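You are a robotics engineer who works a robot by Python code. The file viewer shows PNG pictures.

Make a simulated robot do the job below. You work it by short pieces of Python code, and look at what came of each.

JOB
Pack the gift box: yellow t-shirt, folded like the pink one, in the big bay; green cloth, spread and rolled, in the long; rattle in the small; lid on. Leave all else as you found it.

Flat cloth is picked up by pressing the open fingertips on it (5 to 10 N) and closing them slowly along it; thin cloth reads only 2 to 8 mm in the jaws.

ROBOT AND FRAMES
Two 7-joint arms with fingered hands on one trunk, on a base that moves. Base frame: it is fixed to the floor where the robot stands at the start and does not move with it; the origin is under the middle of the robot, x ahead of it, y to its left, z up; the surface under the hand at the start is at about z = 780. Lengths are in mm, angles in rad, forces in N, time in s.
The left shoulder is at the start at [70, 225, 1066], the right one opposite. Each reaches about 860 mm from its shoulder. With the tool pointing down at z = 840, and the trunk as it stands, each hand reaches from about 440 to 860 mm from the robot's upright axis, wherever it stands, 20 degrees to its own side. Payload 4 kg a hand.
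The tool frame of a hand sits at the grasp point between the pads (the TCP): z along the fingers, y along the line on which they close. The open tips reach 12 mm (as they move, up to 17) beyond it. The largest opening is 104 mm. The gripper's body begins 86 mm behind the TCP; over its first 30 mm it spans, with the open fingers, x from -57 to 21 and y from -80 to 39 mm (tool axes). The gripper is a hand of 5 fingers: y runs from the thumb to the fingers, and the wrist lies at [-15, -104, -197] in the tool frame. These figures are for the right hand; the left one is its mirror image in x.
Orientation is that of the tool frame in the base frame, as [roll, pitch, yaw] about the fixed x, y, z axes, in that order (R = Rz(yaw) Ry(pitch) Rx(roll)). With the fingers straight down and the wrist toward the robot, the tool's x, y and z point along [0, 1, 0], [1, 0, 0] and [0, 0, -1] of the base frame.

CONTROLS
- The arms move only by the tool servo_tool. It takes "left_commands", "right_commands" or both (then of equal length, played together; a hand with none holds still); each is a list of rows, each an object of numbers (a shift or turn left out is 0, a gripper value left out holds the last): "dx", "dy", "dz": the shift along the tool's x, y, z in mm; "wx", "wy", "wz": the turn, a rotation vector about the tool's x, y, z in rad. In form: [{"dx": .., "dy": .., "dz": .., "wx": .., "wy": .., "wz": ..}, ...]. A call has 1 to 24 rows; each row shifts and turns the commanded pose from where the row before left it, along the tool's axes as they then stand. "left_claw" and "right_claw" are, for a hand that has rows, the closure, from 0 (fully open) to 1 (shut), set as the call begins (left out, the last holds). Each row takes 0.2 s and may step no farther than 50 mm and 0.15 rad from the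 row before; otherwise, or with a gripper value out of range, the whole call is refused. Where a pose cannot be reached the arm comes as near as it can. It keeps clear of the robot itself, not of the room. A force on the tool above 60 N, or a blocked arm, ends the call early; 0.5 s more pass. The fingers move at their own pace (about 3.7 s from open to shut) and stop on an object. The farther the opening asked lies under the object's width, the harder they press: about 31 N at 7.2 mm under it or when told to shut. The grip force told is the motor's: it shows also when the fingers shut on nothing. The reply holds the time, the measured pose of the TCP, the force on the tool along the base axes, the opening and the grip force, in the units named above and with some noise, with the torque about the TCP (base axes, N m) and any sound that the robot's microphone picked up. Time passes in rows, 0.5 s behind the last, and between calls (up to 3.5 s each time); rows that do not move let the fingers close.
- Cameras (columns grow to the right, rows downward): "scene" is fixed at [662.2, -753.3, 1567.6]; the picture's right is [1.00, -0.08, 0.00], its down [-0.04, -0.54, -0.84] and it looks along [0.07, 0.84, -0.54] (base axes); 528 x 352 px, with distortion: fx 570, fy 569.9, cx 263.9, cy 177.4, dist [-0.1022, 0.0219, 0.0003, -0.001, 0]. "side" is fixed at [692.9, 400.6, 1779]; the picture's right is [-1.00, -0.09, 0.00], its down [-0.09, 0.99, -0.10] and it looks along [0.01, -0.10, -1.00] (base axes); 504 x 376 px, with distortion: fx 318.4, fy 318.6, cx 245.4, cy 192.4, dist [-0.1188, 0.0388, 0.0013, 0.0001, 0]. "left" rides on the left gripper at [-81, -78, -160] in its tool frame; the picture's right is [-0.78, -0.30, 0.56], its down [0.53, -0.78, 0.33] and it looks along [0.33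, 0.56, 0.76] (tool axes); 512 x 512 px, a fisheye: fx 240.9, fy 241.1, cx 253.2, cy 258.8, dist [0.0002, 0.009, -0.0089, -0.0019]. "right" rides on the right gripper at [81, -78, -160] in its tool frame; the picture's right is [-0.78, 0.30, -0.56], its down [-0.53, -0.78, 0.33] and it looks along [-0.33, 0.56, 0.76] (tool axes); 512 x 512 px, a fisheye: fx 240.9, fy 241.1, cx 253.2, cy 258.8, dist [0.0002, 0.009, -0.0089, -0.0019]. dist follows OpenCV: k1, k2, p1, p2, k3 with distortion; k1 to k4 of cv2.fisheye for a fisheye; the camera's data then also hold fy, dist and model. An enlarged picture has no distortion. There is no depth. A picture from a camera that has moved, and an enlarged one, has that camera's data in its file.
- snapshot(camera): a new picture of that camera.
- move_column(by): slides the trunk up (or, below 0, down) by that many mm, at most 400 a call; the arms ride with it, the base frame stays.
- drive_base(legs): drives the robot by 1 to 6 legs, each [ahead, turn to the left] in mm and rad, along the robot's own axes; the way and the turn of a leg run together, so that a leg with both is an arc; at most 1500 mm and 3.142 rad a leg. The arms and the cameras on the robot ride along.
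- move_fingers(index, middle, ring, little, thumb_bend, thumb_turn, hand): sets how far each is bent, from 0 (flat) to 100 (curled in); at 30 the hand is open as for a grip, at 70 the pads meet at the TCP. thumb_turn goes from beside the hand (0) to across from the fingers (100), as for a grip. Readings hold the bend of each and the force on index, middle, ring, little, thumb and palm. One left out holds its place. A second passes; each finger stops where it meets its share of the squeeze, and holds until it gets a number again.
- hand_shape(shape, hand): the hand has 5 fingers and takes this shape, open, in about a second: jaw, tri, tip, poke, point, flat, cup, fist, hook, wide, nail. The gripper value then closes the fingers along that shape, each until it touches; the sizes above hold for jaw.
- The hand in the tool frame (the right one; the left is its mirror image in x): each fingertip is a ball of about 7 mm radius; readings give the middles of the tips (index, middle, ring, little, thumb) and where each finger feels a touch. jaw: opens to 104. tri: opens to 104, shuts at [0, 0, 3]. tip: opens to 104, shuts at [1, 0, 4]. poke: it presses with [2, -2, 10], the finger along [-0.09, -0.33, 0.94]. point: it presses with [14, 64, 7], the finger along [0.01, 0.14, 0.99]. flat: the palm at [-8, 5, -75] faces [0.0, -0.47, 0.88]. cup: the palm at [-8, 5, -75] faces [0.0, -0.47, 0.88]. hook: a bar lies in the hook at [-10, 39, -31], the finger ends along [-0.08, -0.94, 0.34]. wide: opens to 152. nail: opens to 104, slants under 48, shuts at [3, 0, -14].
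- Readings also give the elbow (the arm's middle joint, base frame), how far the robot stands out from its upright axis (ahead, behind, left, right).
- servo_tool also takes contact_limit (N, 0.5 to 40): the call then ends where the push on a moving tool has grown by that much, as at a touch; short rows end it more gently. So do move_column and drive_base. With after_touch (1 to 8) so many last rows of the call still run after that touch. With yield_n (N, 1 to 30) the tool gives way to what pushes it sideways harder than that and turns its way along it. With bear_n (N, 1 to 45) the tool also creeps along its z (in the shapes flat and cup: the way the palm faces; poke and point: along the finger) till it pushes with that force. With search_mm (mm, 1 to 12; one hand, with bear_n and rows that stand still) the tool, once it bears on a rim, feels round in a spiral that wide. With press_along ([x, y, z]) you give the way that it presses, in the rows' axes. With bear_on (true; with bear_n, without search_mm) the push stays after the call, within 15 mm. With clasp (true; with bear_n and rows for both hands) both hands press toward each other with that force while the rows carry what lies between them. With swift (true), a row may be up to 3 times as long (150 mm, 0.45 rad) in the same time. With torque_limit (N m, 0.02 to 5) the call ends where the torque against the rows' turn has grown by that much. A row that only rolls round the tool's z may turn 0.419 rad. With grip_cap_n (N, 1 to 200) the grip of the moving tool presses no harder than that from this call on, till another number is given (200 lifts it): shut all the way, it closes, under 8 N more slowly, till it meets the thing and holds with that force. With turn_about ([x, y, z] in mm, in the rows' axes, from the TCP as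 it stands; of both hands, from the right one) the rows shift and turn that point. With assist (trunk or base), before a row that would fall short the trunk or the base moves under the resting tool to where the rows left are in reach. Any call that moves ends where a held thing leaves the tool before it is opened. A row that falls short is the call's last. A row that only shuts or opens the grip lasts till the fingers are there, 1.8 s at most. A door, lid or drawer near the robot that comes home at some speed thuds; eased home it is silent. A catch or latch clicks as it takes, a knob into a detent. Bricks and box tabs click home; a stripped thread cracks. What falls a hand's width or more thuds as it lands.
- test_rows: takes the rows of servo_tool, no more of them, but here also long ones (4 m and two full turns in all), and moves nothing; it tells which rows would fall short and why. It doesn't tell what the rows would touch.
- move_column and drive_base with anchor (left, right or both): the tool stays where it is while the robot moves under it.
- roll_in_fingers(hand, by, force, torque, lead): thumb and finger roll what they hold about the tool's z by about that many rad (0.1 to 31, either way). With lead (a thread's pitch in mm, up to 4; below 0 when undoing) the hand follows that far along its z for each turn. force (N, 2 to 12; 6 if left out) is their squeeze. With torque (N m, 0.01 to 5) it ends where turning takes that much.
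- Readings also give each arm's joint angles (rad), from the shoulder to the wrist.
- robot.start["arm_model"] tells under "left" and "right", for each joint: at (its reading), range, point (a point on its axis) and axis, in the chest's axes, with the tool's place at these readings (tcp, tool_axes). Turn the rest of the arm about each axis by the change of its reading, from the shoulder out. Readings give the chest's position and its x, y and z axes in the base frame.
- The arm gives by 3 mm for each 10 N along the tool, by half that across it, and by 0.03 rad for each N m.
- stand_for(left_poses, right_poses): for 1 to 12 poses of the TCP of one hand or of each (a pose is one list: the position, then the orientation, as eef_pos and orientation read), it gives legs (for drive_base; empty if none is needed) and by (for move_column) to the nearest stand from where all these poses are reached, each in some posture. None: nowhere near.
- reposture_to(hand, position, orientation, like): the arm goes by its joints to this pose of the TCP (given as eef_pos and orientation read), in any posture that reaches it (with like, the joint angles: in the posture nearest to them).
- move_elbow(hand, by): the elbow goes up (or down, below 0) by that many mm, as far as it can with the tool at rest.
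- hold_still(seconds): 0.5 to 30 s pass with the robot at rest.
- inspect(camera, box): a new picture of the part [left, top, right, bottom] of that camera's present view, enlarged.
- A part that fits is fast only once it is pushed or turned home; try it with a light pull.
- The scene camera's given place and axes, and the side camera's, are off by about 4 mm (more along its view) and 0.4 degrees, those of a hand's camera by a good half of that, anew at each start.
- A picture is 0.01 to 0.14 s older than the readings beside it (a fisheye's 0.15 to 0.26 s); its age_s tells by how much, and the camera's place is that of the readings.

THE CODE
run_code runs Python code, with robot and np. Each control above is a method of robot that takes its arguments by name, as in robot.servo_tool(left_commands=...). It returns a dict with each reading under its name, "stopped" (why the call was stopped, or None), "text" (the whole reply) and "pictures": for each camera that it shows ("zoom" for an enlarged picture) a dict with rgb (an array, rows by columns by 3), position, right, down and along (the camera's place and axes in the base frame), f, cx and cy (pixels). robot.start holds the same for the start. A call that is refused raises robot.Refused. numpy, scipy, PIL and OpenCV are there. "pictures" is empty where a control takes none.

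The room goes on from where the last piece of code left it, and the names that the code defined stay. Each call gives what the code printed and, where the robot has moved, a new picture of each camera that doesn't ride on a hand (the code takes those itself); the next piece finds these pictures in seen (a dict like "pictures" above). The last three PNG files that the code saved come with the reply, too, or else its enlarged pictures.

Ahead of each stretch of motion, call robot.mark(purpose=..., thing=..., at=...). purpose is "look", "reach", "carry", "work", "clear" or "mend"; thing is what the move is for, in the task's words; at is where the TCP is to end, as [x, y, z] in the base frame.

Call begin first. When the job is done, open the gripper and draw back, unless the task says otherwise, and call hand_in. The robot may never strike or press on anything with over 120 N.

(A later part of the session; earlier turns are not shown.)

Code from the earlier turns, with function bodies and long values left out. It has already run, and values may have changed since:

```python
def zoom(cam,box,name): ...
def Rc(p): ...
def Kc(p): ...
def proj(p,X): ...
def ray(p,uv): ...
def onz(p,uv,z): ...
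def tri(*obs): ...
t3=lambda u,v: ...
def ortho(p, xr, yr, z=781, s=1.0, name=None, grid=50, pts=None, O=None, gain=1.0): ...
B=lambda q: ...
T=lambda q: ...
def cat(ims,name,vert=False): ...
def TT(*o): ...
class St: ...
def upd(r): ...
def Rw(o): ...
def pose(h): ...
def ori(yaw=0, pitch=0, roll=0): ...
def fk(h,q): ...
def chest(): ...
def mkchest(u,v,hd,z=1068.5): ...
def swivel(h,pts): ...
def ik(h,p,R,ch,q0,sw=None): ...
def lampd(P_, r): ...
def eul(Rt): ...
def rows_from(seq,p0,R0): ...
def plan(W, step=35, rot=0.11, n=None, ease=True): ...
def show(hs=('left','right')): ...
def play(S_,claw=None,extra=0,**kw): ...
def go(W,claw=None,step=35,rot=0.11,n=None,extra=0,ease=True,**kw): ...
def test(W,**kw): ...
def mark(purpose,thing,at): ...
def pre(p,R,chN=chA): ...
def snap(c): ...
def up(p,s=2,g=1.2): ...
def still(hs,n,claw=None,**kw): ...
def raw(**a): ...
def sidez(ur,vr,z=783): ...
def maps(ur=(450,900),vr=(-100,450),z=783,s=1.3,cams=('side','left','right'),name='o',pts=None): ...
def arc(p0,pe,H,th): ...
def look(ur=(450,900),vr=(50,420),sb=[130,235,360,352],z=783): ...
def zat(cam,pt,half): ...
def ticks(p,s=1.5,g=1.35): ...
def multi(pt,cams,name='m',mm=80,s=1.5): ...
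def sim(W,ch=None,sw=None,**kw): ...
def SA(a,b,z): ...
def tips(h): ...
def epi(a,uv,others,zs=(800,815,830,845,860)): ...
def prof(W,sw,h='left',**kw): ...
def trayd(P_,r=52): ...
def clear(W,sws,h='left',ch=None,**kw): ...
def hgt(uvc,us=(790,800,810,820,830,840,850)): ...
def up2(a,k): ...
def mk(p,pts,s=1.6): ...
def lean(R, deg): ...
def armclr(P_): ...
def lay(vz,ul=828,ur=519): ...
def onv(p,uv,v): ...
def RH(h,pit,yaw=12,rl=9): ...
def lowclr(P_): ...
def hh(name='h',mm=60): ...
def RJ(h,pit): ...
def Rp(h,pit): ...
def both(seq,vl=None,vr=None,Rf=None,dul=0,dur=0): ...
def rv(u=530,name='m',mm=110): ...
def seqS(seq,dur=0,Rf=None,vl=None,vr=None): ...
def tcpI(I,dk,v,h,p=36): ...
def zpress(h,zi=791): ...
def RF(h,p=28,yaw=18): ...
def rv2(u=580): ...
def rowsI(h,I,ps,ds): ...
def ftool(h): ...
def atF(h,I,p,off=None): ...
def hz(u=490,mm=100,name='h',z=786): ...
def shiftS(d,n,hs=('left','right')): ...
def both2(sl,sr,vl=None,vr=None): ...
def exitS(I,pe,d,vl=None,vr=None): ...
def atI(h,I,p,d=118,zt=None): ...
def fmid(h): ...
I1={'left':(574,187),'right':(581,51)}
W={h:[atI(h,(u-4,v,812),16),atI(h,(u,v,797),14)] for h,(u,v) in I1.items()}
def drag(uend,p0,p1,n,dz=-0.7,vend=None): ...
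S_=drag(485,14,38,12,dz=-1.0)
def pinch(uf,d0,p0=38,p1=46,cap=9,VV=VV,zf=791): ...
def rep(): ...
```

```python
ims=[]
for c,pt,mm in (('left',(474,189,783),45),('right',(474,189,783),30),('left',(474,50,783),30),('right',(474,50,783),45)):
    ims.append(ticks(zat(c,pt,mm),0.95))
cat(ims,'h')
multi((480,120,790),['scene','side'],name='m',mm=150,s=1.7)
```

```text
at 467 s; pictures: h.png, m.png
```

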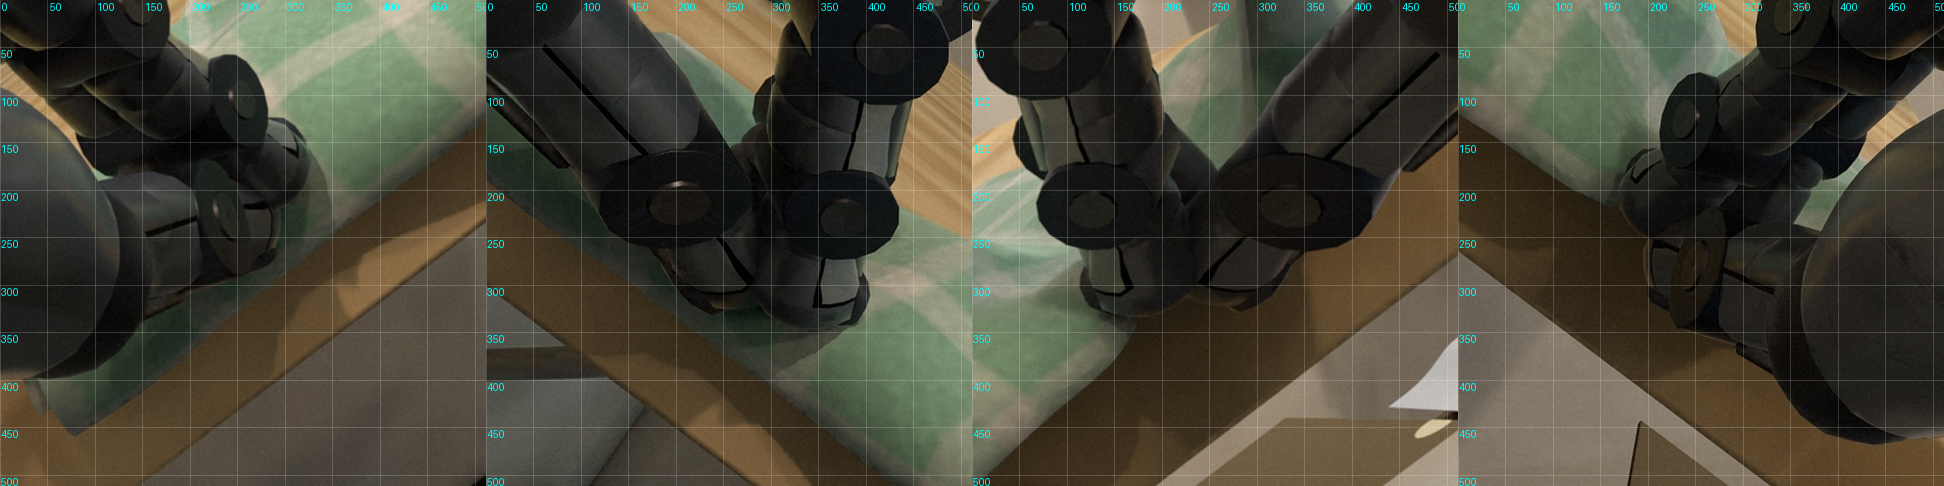

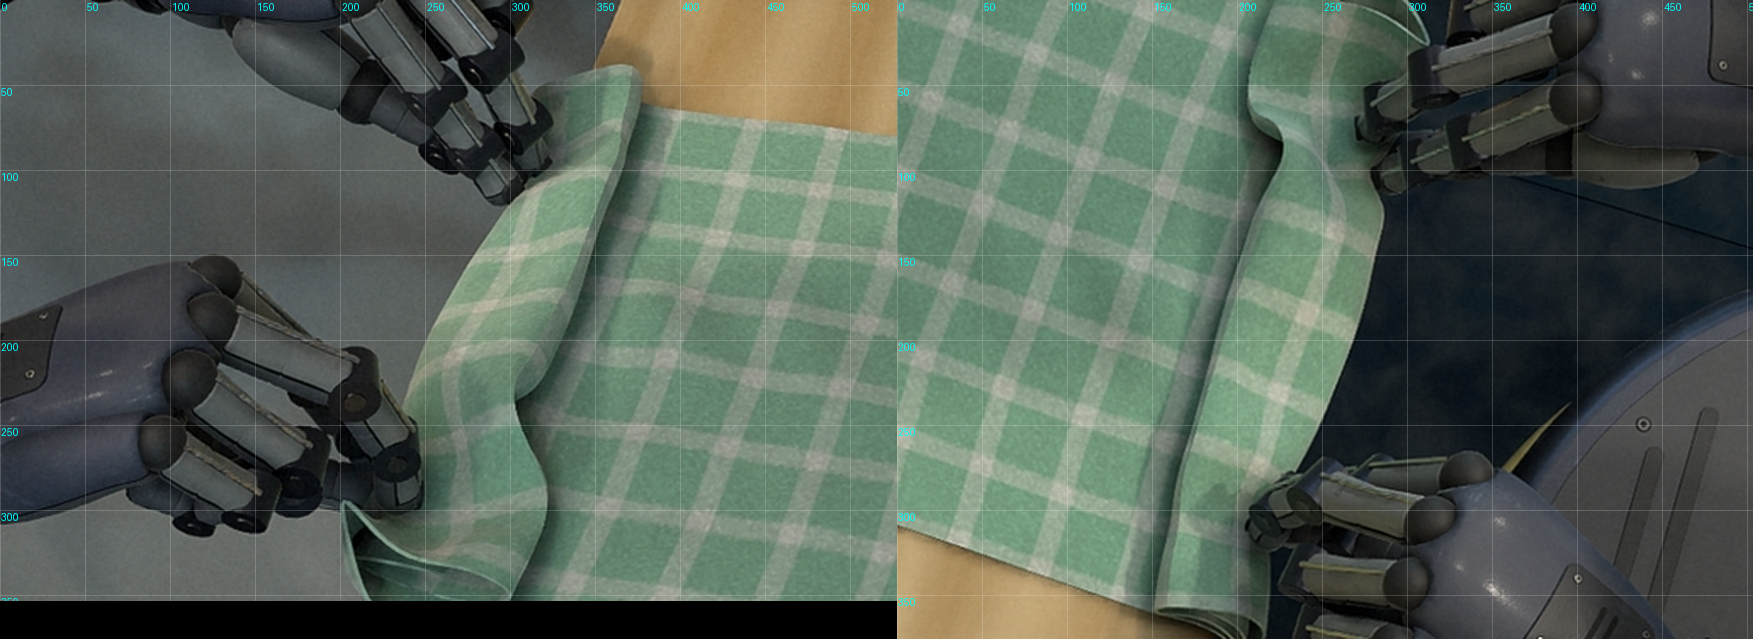

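```python
def atT(h,Th,p,d):
    R=Rp(h,p); return (np.array(Th,float)-R@np.array([0,-d/2,3.2]),R)
mark('mend','green cloth',(489,187,789))
R=Rp('left',46)
S_={'left':[(np.array([u,188,z],float),R) for u,z in ((472,799),(466,805),(461,804),(459,798),(460,792),(464,788),(470,787),(477,787),(483,788),(487,789),(489,789))]}
play(S_,claw={'left':0.55})
show();rep()
maps((400,820),(-80,330),z=790,s=1.5,name='o',cams=('side',))
hz(480,100)
```

```text
| left joints allow a turn about the tool's z of: [1.222, -0.524]
left p [489.6 188.1 786.6] y [0.66, -0.2, 0.73] z [0.71, -0.16, -0.69] F [-0.1 -1.3  0.5] w 47.2 g 0.0 ff [0.0, 0.0, 0.0, 0.0, 0.0, 0.0] 
    elbow [ -9.4 345.5 882. ] sw 27 q [-0.47, 0.34, -0.18, 2.04, -0.65, -0.08, 0.82] lamp 234
right p [474.   49.5 789.3] y [0.65, 0.2, 0.73] z [0.72, 0.16, -0.68] F [ 0.2 -3.4  7. ] w 0.0 g 9.4 ff [0.0, 0.0, 0.0, 0.0, 0.1, 0.0] 
    elbow [ 350.4 -295.1  956. ] sw 75 q [0.87, 0.31, -2.05, 1.88, -0.78, -1.61, 1.85] lamp 454
t 469.0 stopped None chest [  42.7   14.9 1173.1] hd -0.1
left [[510.4, 172.2, 806.1], [515.0, 189.8, 806.2], [470.8, 194.6, 761.9]] [[-9.3, 31.0, 3.9], [8.9, 30.5, 4.3], [0.5, -31.6, 2.5]]
right [[473.9, 58.0, 786.2], [484.6, 43.9, 789.6], [471.6, 48.4, 781.3]] [[8.4, -0.6, 3.4], [-8.1, 6.0, 6.5], [-0.1, -7.6, 3.6]]
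at 469 s; pictures: scene, side, o.png, h.png
```

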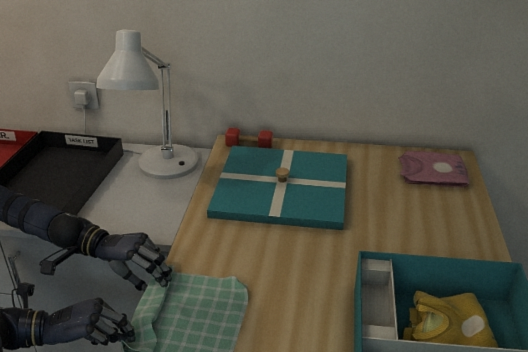

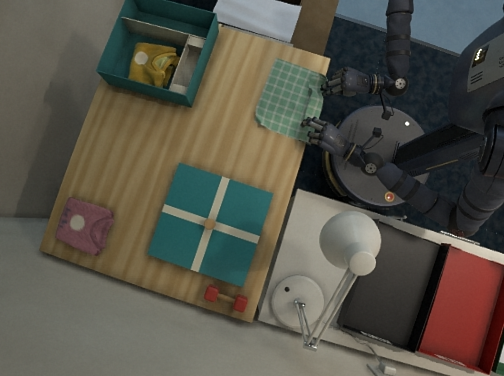

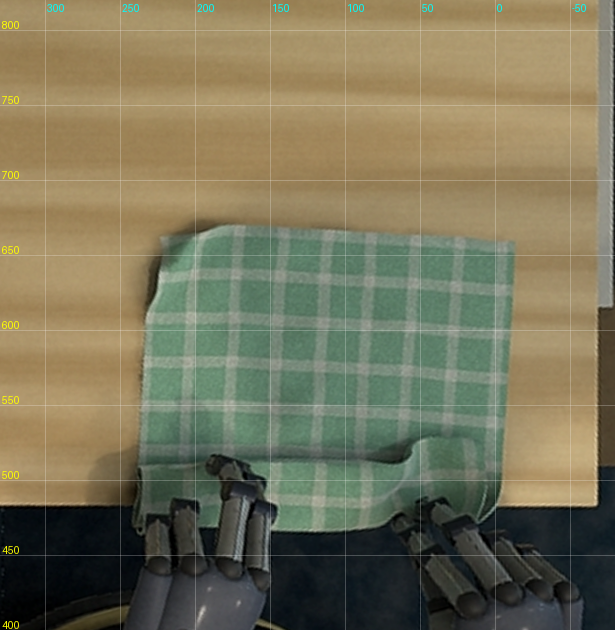

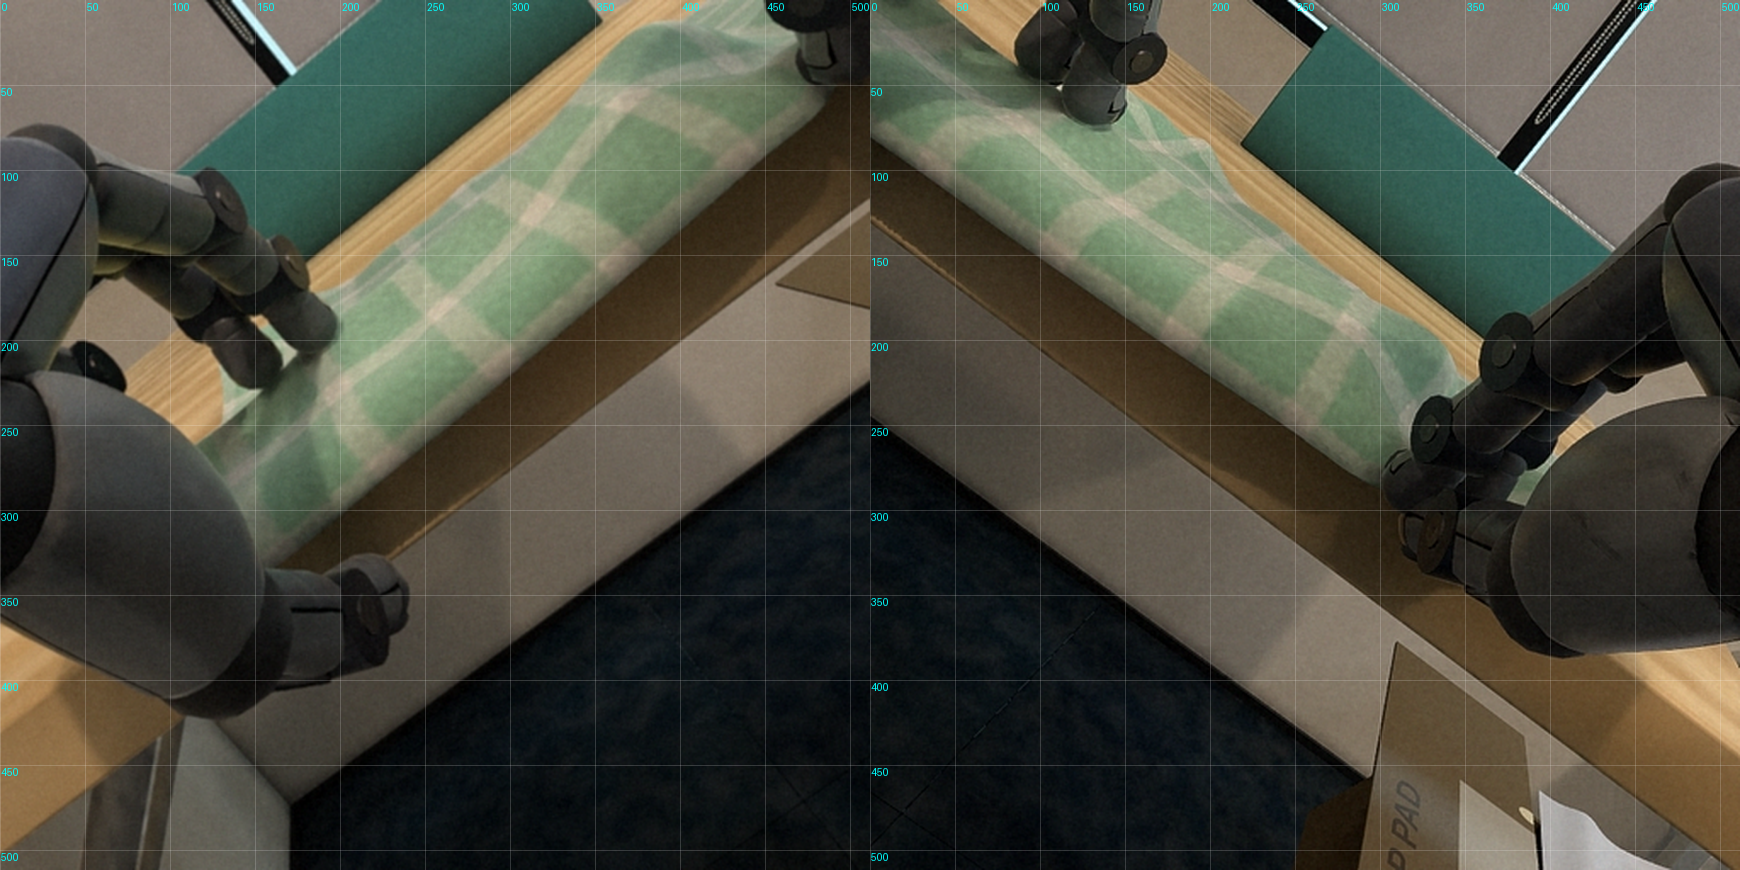

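```python
def closeT(hs,d0,VT,th0=(471,763),thf=(473,786),p=46):
    ds=np.r_[np.arange(d0-5.6,10,-5.6),10];S_={h:[] for h in hs}
    for k,d in enumerate(ds):
        f=np.interp(k+1,[0,1,2,3,4,5],[0,.3,.6,.82,.95,1])
        for h in hs:S_[h].append(atT(h,(th0[0]+(thf[0]-th0[0])*f,VT[h],th0[1]+(thf[1]-th0[1])*f),p,d))
    return S_
S_=closeT(['left'],61,{'left':191})
mark('reach','green cloth',S_['left'][-1][0])
play(S_,claw={'left':1.0},extra=3,grip_cap_n=9)
show();rep()
maps((400,820),(-80,330),z=790,s=1.5,name='o',cams=('side',))
hz(480,100)
```

```text
| left joints allow a turn about the tool's z of: [1.222, -0.524]
left p [473.8 190.  792.4] y [0.66, -0.2, 0.73] z [0.71, -0.16, -0.68] F [ 1.8 -3.1  3.2] w 0.0 g 8.8 ff [0.0, 0.0, 0.0, 0.0, 0.0, 0.0] 
    elbow [-25.2 347.3 889. ] sw 27 q [-0.52, 0.34, -0.17, 2.09, -0.71, -0.07, 0.88] lamp 234
right p [473.9  49.5 789.4] y [0.65, 0.2, 0.73] z [0.72, 0.16, -0.68] F [ 0.3 -2.9  6.9] w 0.0 g 9.0 ff [0.0, 0.0, 0.0, 0.0, 0.0, 0.0] 
    elbow [ 350.4 -295.1  956. ] sw 75 q [0.87, 0.31, -2.05, 1.88, -0.78, -1.61, 1.85] lamp 454
t 472.1 stopped None chest [  42.5   14.7 1172.1] hd -0.1
left [[477.3, 179.7, 792.3], [481.7, 195.9, 792.1], [469.7, 191.7, 781.2]] [[-9.1, 4.3, 4.2], [7.7, 3.8, 4.9], [0.1, -11.2, 4.5]]
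right [[473.8, 58.0, 786.3], [484.5, 43.9, 789.7], [471.5, 49.0, 782.8]] [[8.4, -0.6, 3.4], [-8.1, 6.0, 6.5], [0.4, -6.5, 2.7]]
at 472 s; pictures: scene, side, o.png, h.png
```

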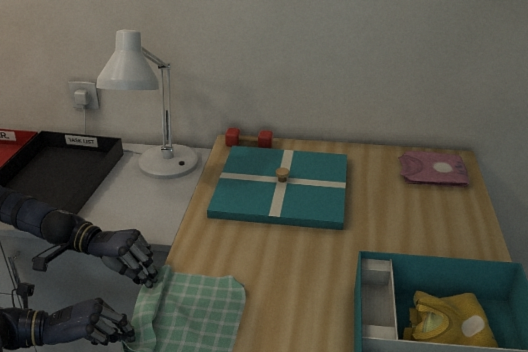

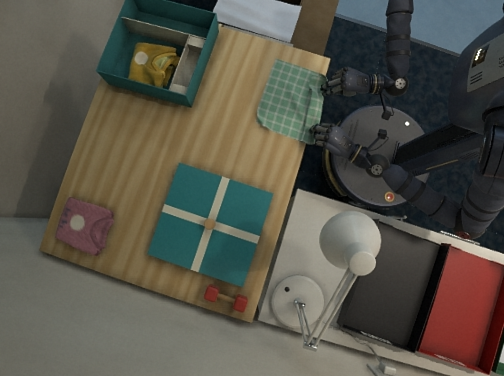

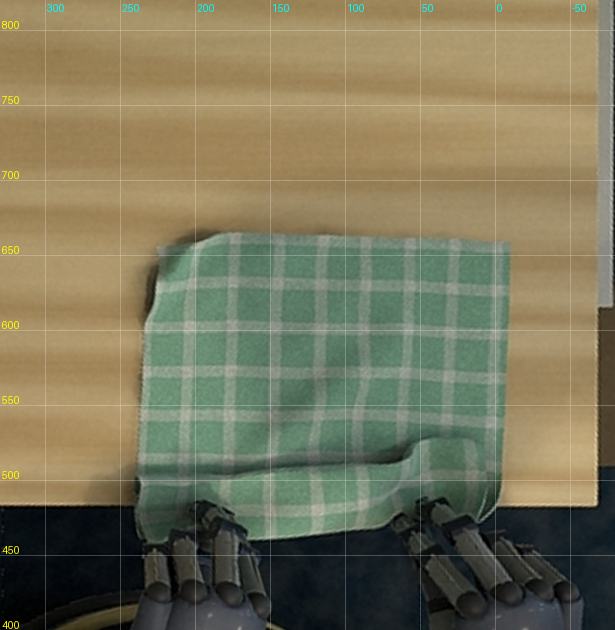

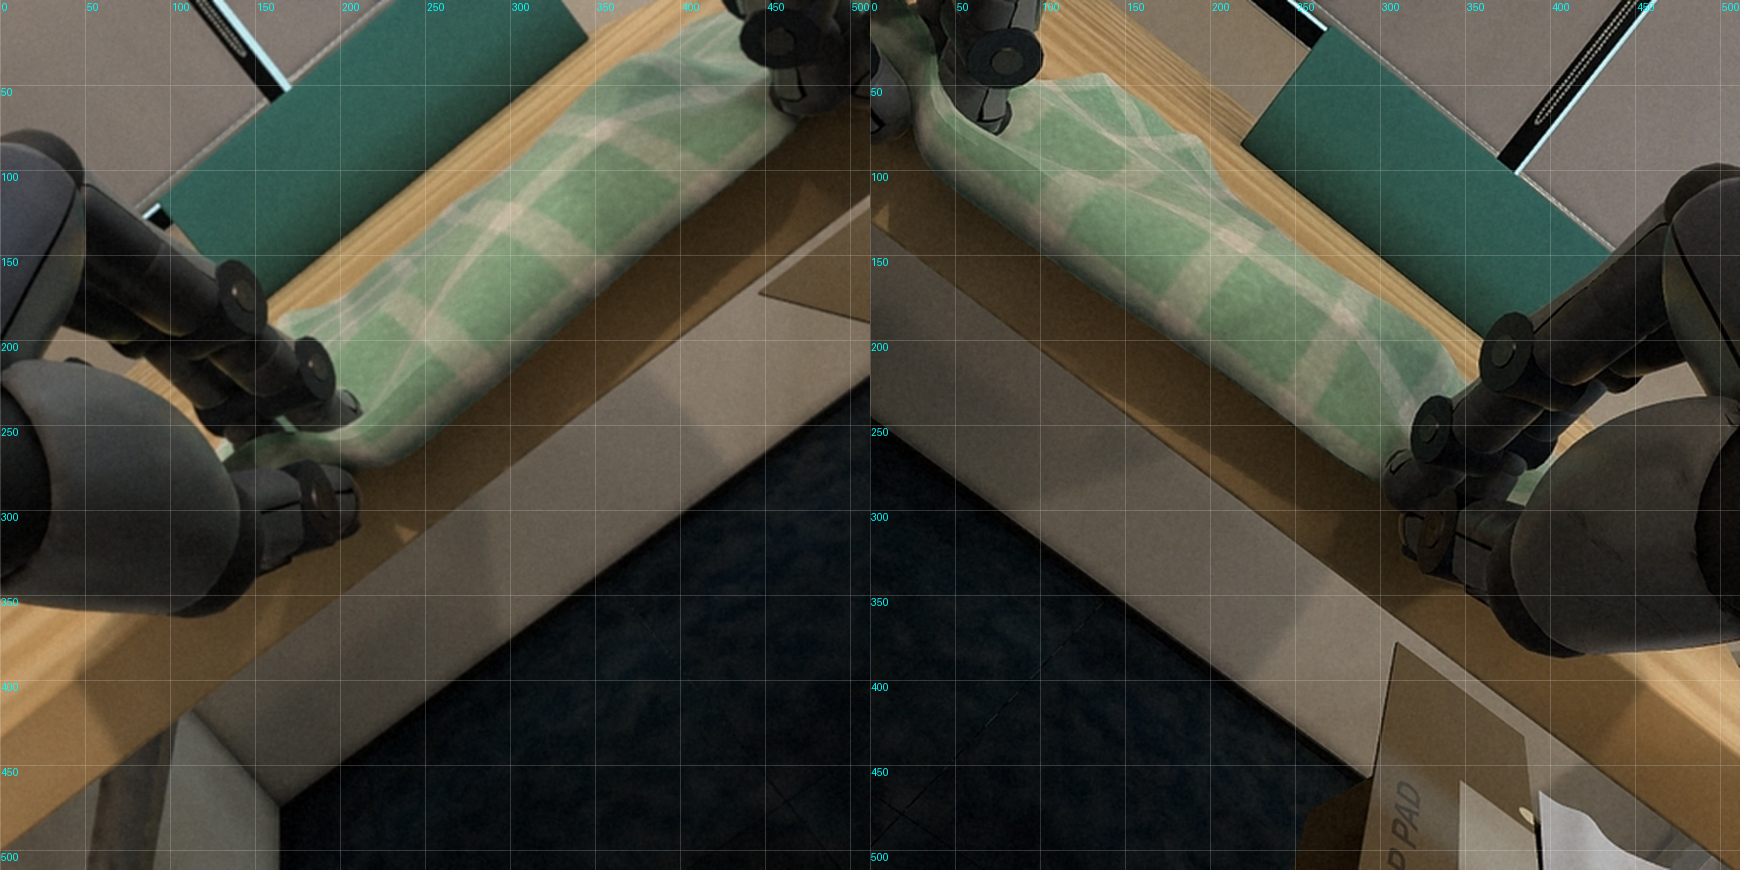

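```python
mark('mend','green cloth',(489,58,789))
R=Rp('right',46)
S_={'right':[(np.array([u,v,z],float),R) for u,v,z in ((472,50,798),(466,51,804),(461,53,803),(459,55,798),(460,57,792),(464,58,788),(470,59,787),(477,59,787),(483,59,788),(487,59,789),(490,59,790))]}
play(S_,claw={'right':0.55})
show();rep()
maps((400,820),(-80,330),z=790,s=1.5,name='o',cams=('side',))
hz(480,100)
```

```text
| right joints allow a turn about the tool's z of: [1.745, -2.269]
left p [473.9 190.3 792.3] y [0.66, -0.2, 0.73] z [0.71, -0.16, -0.68] F [ 1.3 -2.5  3.5] w 0.0 g 8.3 ff [0.0, 0.0, 0.0, 0.0, 0.1, 0.0] 
    elbow [-25.2 347.3 889. ] sw 27 q [-0.52, 0.34, -0.17, 2.09, -0.71, -0.07, 0.88] lamp 233
right p [490.3  58.6 787.8] y [0.66, 0.21, 0.72] z [0.71, 0.16, -0.69] F [ 0.4 -2.4  0.9] w 47.4 g 0.0 ff [0.0, 0.0, 0.0, 0.0, 0.0, 0.0] 
    elbow [ 353.5 -290.4  957. ] sw 75 q [0.87, 0.3, -2.01, 1.84, -0.75, -1.56, 1.84] lamp 444
t 474.6 stopped None chest [  42.9   14.8 1172.4] hd -0.1
left [[477.4, 180.0, 792.2], [481.9, 196.2, 792.0], [469.8, 192.0, 781.1]] [[-9.1, 4.3, 4.2], [7.7, 3.8, 4.9], [0.1, -11.2, 4.5]]
right [[511.2, 74.3, 806.5], [515.7, 57.6, 806.7], [471.2, 52.3, 762.8]] [[9.0, 30.6, 4.4], [-8.3, 30.2, 4.8], [0.0, -31.9, 2.7]]
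at 475 s; pictures: scene, side, o.png, h.png
```

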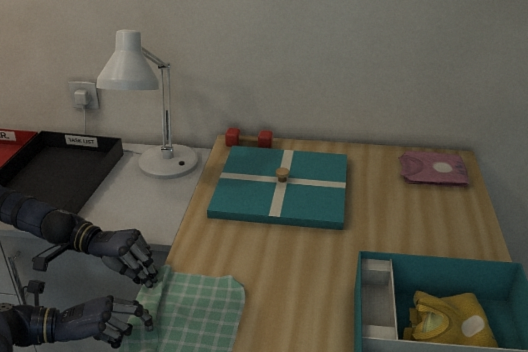

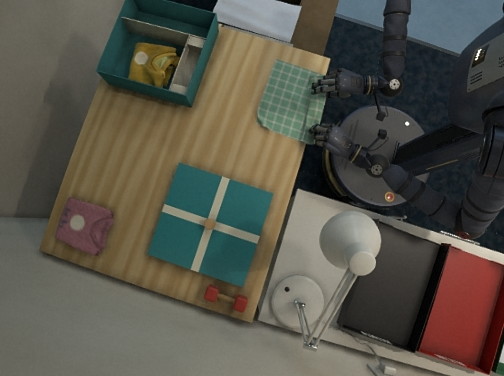

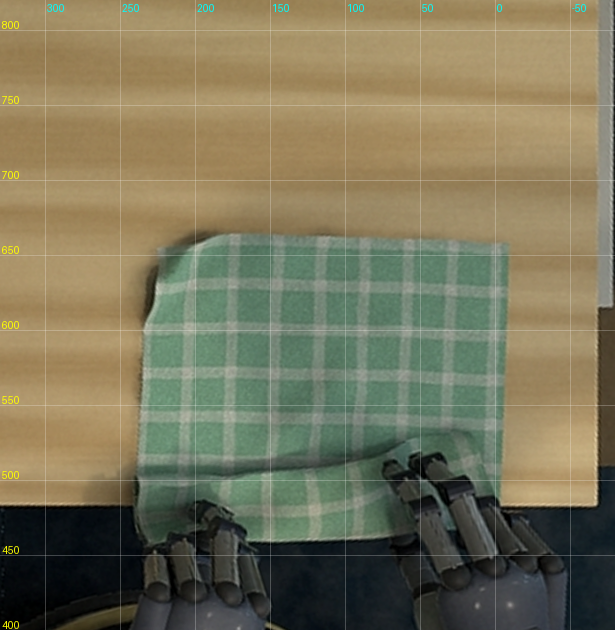

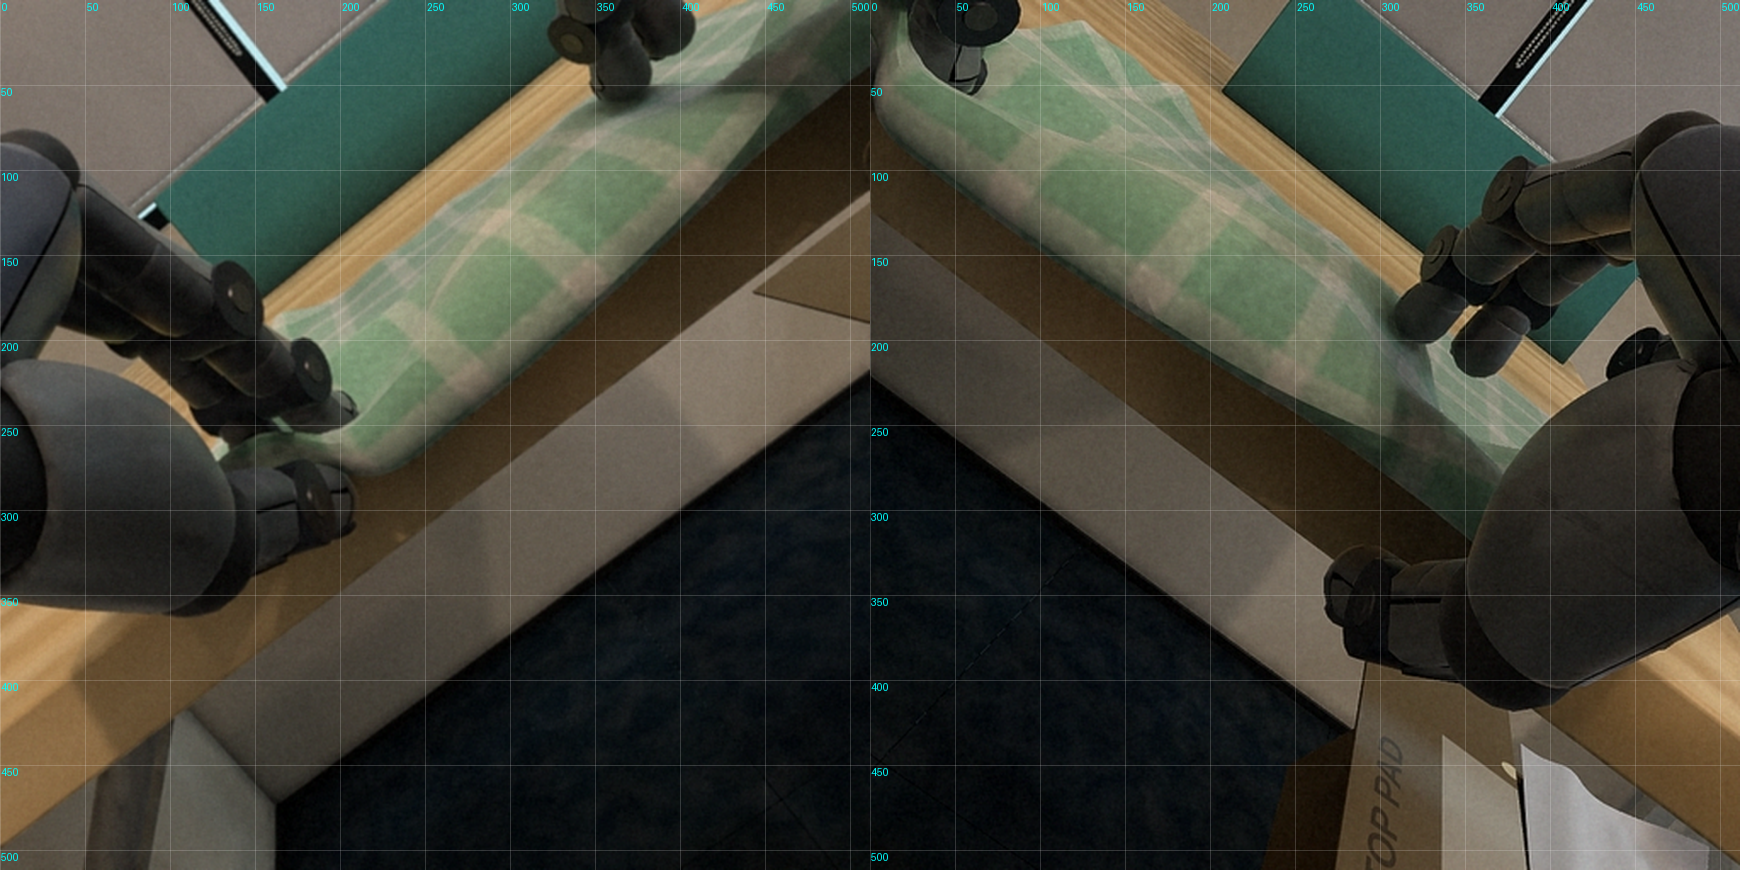

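```python
S_=closeT(['right'],61,{'right':54})
mark('reach','green cloth',S_['right'][-1][0])
play(S_,claw={'right':1.0},extra=3,grip_cap_n=9)
show();rep()
maps((400,820),(-80,330),z=790,s=1.5,name='o',cams=('side',))
hz(480,100)
```

```text
| right joints allow a turn about the tool's z of: [1.745, -2.443]
left p [473.8 190.3 792.3] y [0.66, -0.2, 0.73] z [0.71, -0.16, -0.68] F [ 1.5 -2.7  3.4] w 0.0 g 9.1 ff [0.0, 0.1, 0.0, 0.1, 0.1, 0.0] 
    elbow [-25.2 347.3 890. ] sw 27 q [-0.52, 0.34, -0.17, 2.09, -0.72, -0.07, 0.88] lamp 234
right p [474.2  54.2 793.3] y [0.66, 0.21, 0.73] z [0.71, 0.16, -0.69] F [ 2.6 -0.7  6.1] w 0.0 g 8.7 ff [0.0, 0.0, 0.0, 0.1, 0.1, 0.0] 
    elbow [ 350.2 -294.1  956. ] sw 74 q [0.86, 0.31, -2.03, 1.89, -0.77, -1.6, 1.83] lamp 448
t 477.7 stopped None chest [  42.7   14.8 1173. ] hd -0.1
left [[477.3, 180.0, 792.2], [481.8, 196.2, 792.0], [469.7, 192.0, 781.1]] [[-9.1, 4.3, 4.2], [7.7, 3.8, 4.9], [0.1, -11.2, 4.5]]
right [[476.6, 64.5, 792.3], [482.7, 48.7, 794.2], [470.7, 51.9, 781.3]] [[9.4, 3.0, 4.0], [-7.5, 5.1, 4.6], [-0.8, -11.5, 5.3]]
at 478 s; pictures: scene, side, o.png, h.png
```

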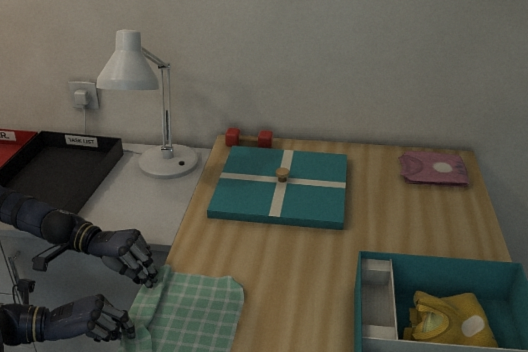

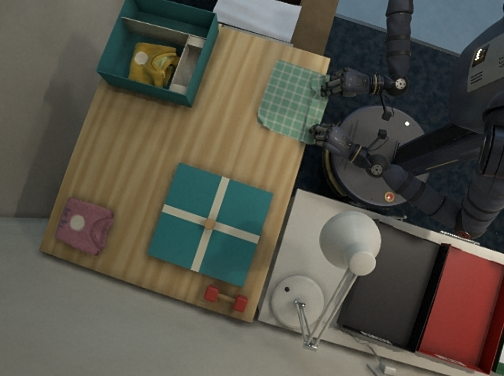

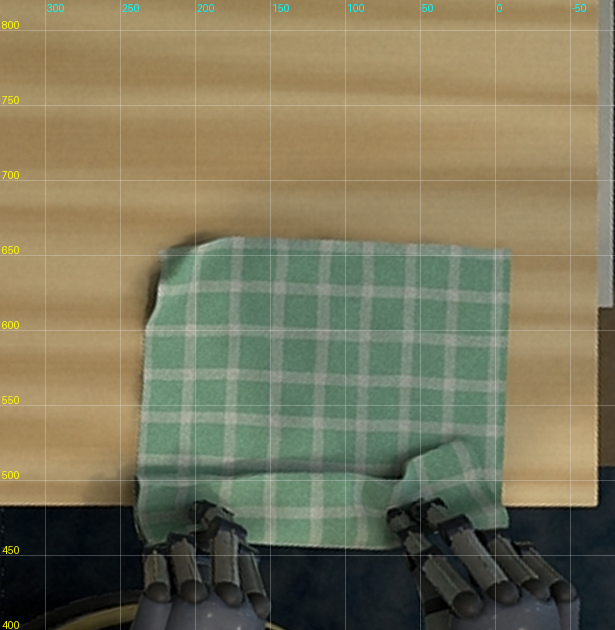

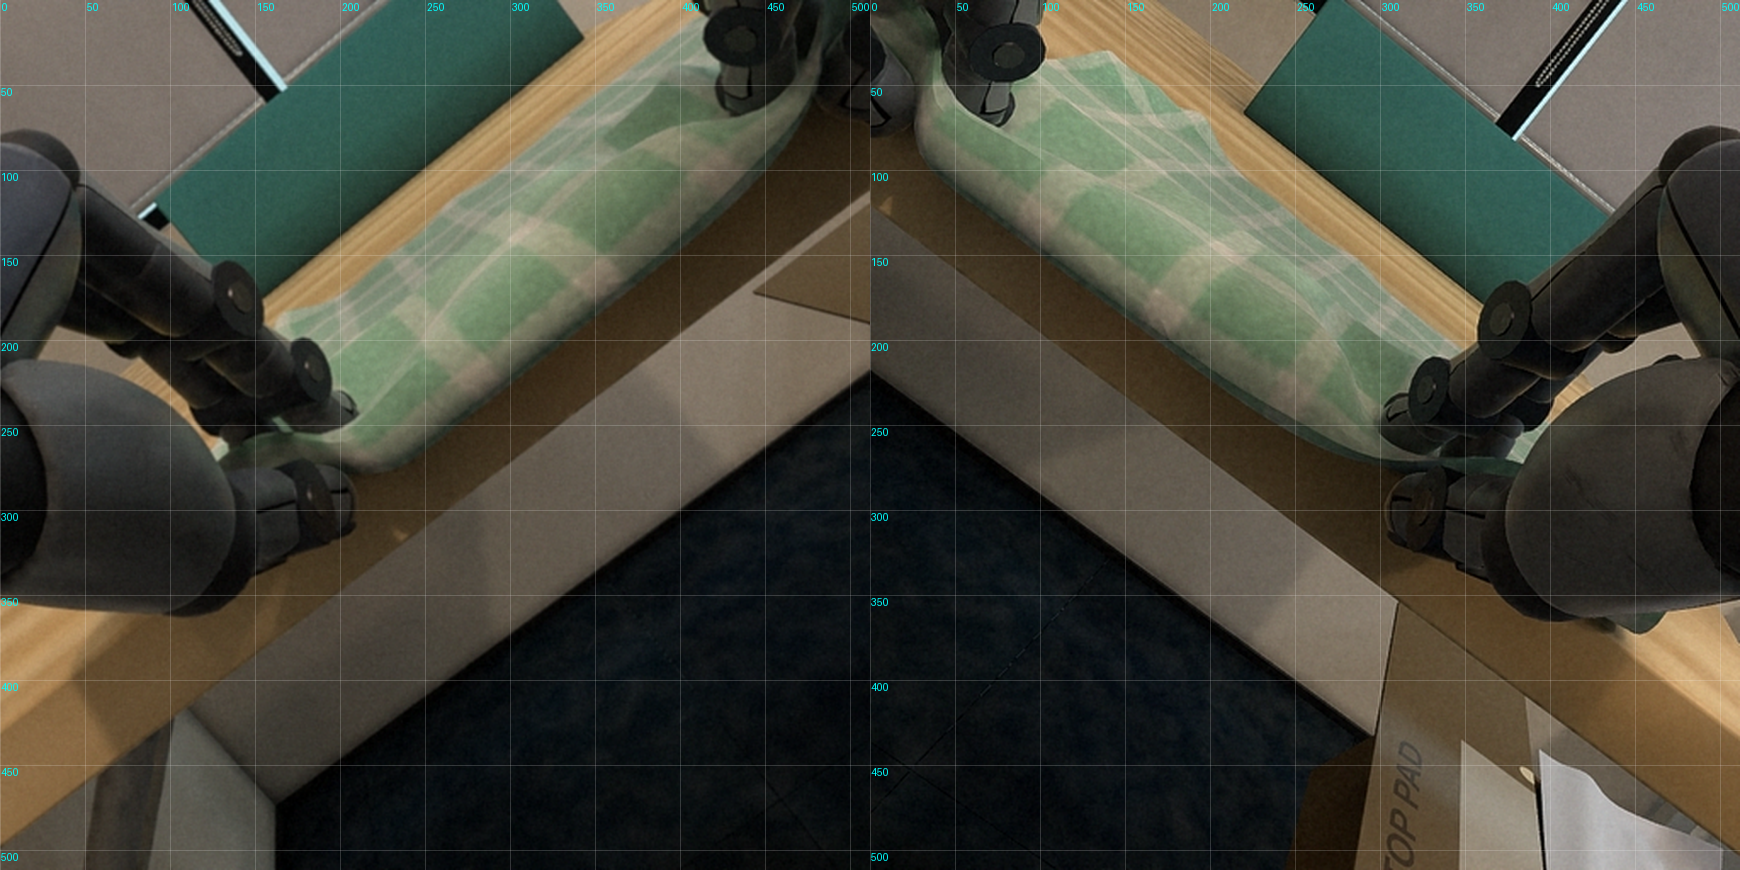

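```python
sl=[(478,810,32),(492,823,10),(515,829,-14),(541,821,-31),(560,806,-38)]
sr=[(478,811,32),(493,825,10),(517,832,-14),(544,823,-31),(564,806,-38)]
W=both2(sl,sr,190,54)
clear(W,[30,40,50,60],rot=0.13)
print(test(W)['text'].split('\n')[0])
mark('work','green cloth',(560,190,806))
go(W,rot=0.13)
show();rep()
maps((400,820),(-80,330),z=795,s=1.5,name='o')
multi((550,120,790),['scene','side'],name='m',mm=170,s=1.5)
```

```text
sw,lamp,low,-err [(30, 99.0, 39.0, -0.0), (40, 74.0, 59.0, -0.0), (50, 44.0, 74.0, -0.0), (60, 12.0, 80.0, -0.0)] q [0.86, 0.61, -0.9, 1.43, 1.19, -1.54, 0.53]
16 rows: every row is in reach
left fingertips at the last pose, as now bent (base frame): [[586.0, 60.0, 801.0], [589.0, 76.0, 796.0], [632.0, 97.0, 852.0], [637.0, 109.0, 853.0], [577.0, 74.0, 807.0]]
right fingertips at the last pose, as now bent (base frame): [[564.0, -53.0, 802.0], [563.0, -69.0, 796.0], [589.0, -104.0, 851.0], [590.0, -117.0, 853.0], [550.0, -62.0, 807.0]]
every row is in reach
  | left joints allow a turn about the tool's z of: [1.571, -1.92]
  | right joints allow a turn about the tool's z of: [1.222, -1.396]
left p [561.  189.9 804.4] y [0.79, -0.21, -0.58] z [-0.62, -0.15, -0.77] F [-1.  -0.2  1.1] w 0.0 g 8.6 ff [0.1, 0.0, 0.0, 0.1, 0.0, 0.0] 
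    elbow [324.9 393.4 968. ] sw 50 q [0.76, 0.52, -0.71, 1.42, 1.05, -1.64, 0.47] lamp 47
right p [564.   54.7 804.3] y [0.79, 0.21, -0.58] z [-0.61, 0.16, -0.77] F [ 0.4  2.6 -0.3] w 0.0 g 9.1 ff [0.1, 0.0, 0.0, 0.0, 0.0, 0.1] 
    elbow [ 414.9 -257.  1044. ] sw 74 q [1.16, 0.2, -1.41, 1.19, 1.34, -1.3, 0.87] lamp 447
t 480.8 stopped None chest [  43.7   15.1 1173.2] hd -0.1
left [[561.2, 179.5, 800.9], [561.3, 196.2, 796.4], [550.3, 190.4, 807.4]] [[-9.1, 4.3, 4.2], [8.1, 3.6, 5.0], [-1.0, -10.3, 4.2]]
right [[562.9, 64.7, 802.0], [565.7, 49.2, 795.9], [551.8, 52.4, 806.7]] [[9.2, 2.5, 4.0], [-7.5, 5.1, 4.6], [-0.8, -11.5, 5.3]]
at 481 s; pictures: scene, side, o.png, m.png
```

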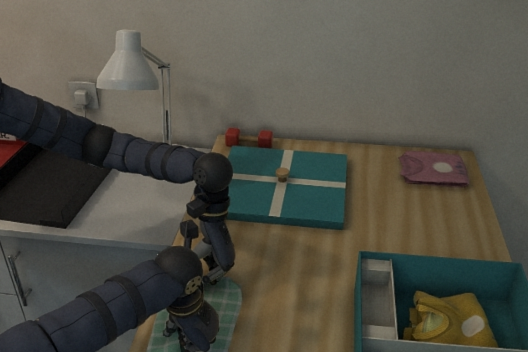

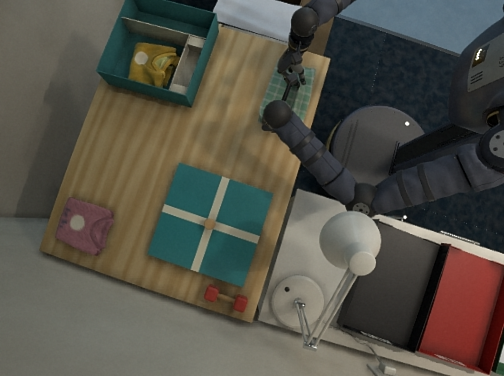

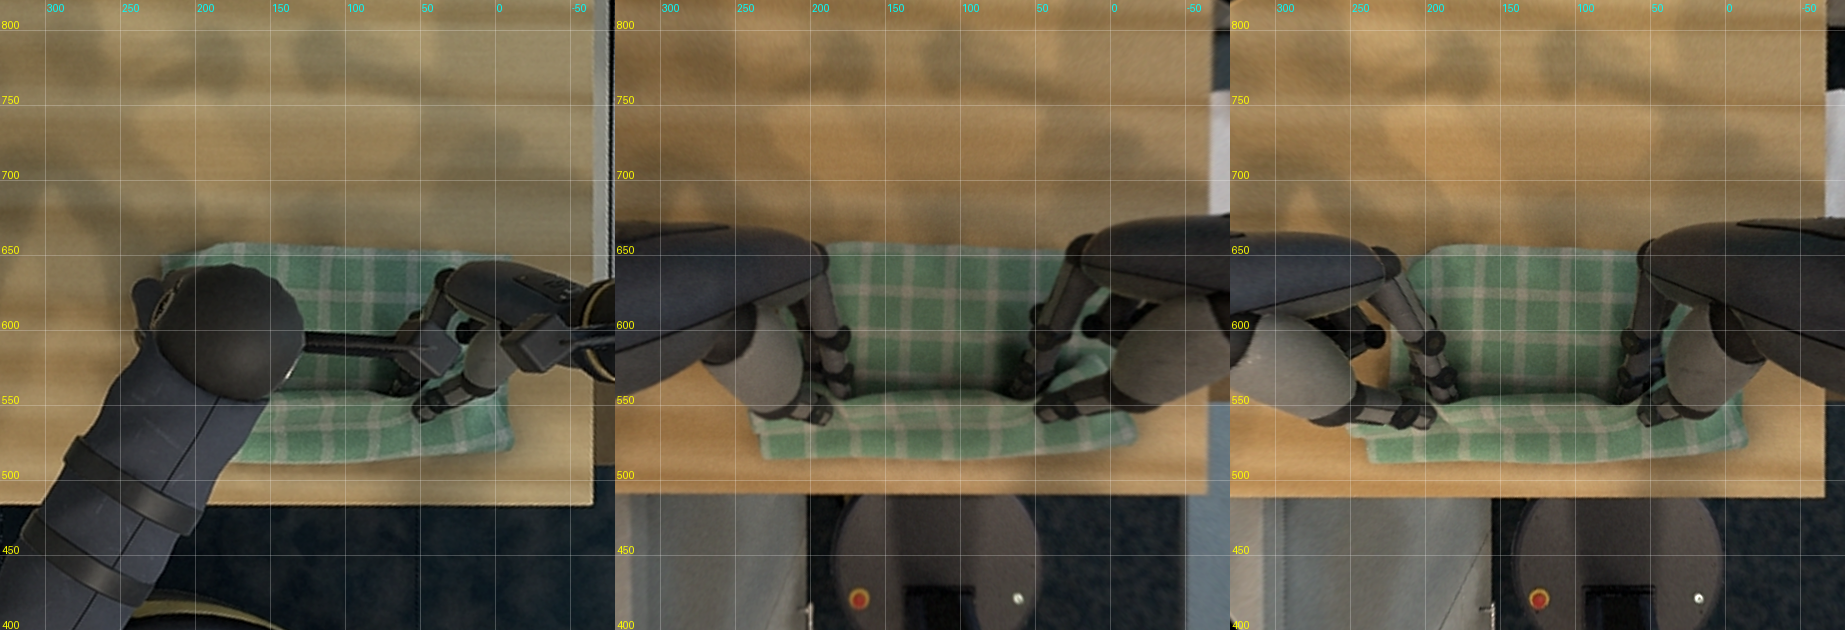

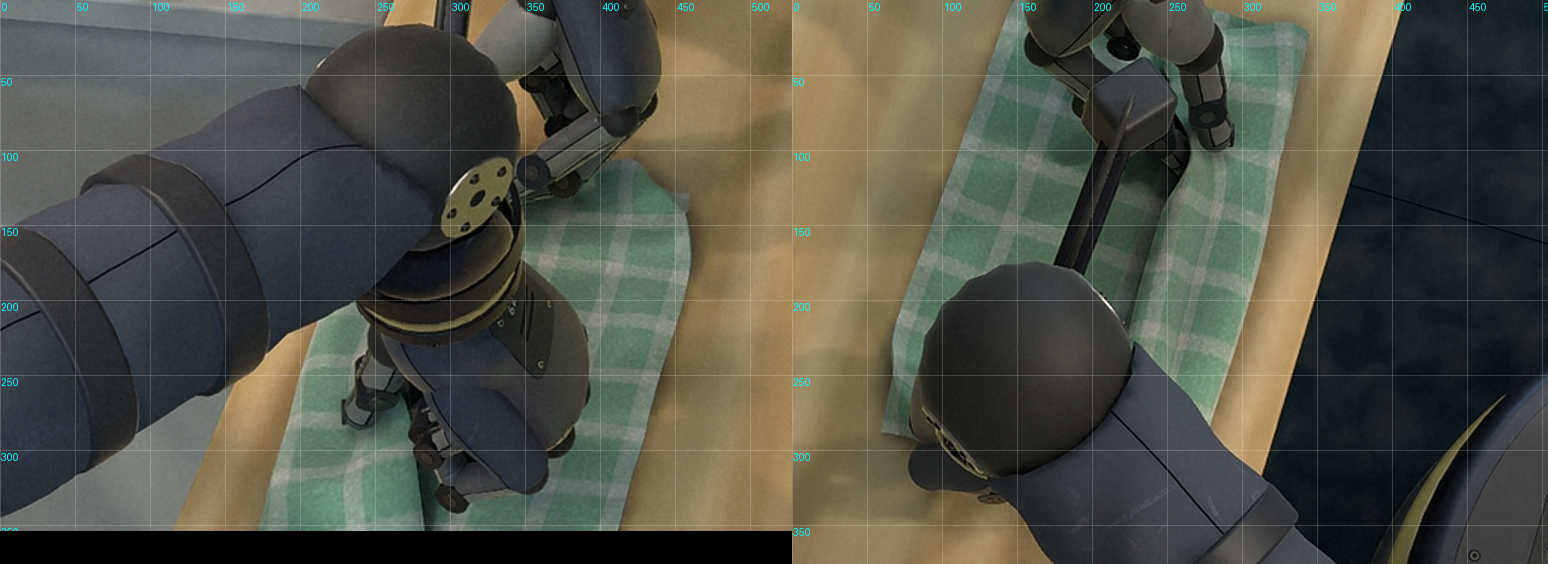

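```python
ex=[(1,3,-38),(4,6,-38),(9,9,-37),(15,13,-35),(20,18,-31),(22,24,-25),(17,30,-18),(7,34,-11),(-6,35,-4),(-20,33,3)]
def exitS(I,pe,d):
    S_={}
    for h in ('left','right'):
        p0=pose(h)[0]; L=[(np.array([p0[0]+du,p0[1],p0[2]+dz]),Rp(h,p)) for du,dz,p in ex]
        pf,Rf=atI(h,I[h],pe,d,4.0); a=L[-1][0];pa=ex[-1][2]
        for fu,fz,fp in ((0.55,0.2,0.45),(0.9,0.6,0.82),(1,1,1)):
            L.append((np.array([a[0]+(pf[0]-a[0])*fu,a[1]+(pf[1]-a[1])*fu,a[2]+(pf[2]-a[2])*fz]),Rp(h,pa+(pe-pa)*fp)))
        S_[h]=L
    return S_
S_=exitS({'left':(541,187,826),'right':(544,56,826)},16,82)
mark('clear','green cloth',S_['left'][-1][0])
play(S_,claw={'left':0.35,'right':0.35})
show();rep()
maps((400,820),(-80,330),z=790,s=1.5,name='o')
multi((550,120,790),['scene','side'],name='m',mm=170,s=1.5)
hz(530,130)
```

```text
| left joints allow a turn about the tool's z of: [0.698, -1.745]
  | right joints allow a turn about the tool's z of: [1.571, -3.491]
left p [501.6 196.6 816.9] y [0.93, -0.2, 0.31] z [0.28, -0.15, -0.95] F [ 0.8  0.5 -0.5] w 70.6 g 0.0 ff [0.0, 0.0, 0.0, 0.1, 0.0, 0.0] 
    elbow [134.5 482.1 946. ] sw 59 q [0.02, 0.86, -0.54, 2.24, 0.16, -0.88, 0.81] lamp 97
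right p [504.7  46.9 817.5] y [0.93, 0.2, 0.31] z [0.28, 0.15, -0.95] F [ 0.2 -1.7  1.8] w 68.3 g 0.1 ff [0.0, 0.1, 0.1, 0.1, 0.0, 0.1] 
    elbow [ 378.4 -326.  1010. ] sw 77 q [1.04, 0.42, -1.74, 2.04, -0.0, -1.37, 1.65] lamp 408
t 484.0 stopped None chest [  43.3   15.2 1172.4] hd -0.1
left [[538.0, 179.8, 826.0], [542.5, 196.5, 825.0], [463.9, 204.7, 801.1]] [[-8.3, 40.0, 4.1], [9.0, 40.5, 3.7], [0.2, -41.6, 3.2]]
right [[542.0, 64.8, 826.6], [546.2, 46.4, 827.0], [466.3, 39.0, 802.0]] [[9.3, 41.1, 4.5], [-9.5, 41.4, 2.5], [0.1, -42.0, 2.8]]
at 484 s; pictures: scene, side, o.png, m.png, h.png
```

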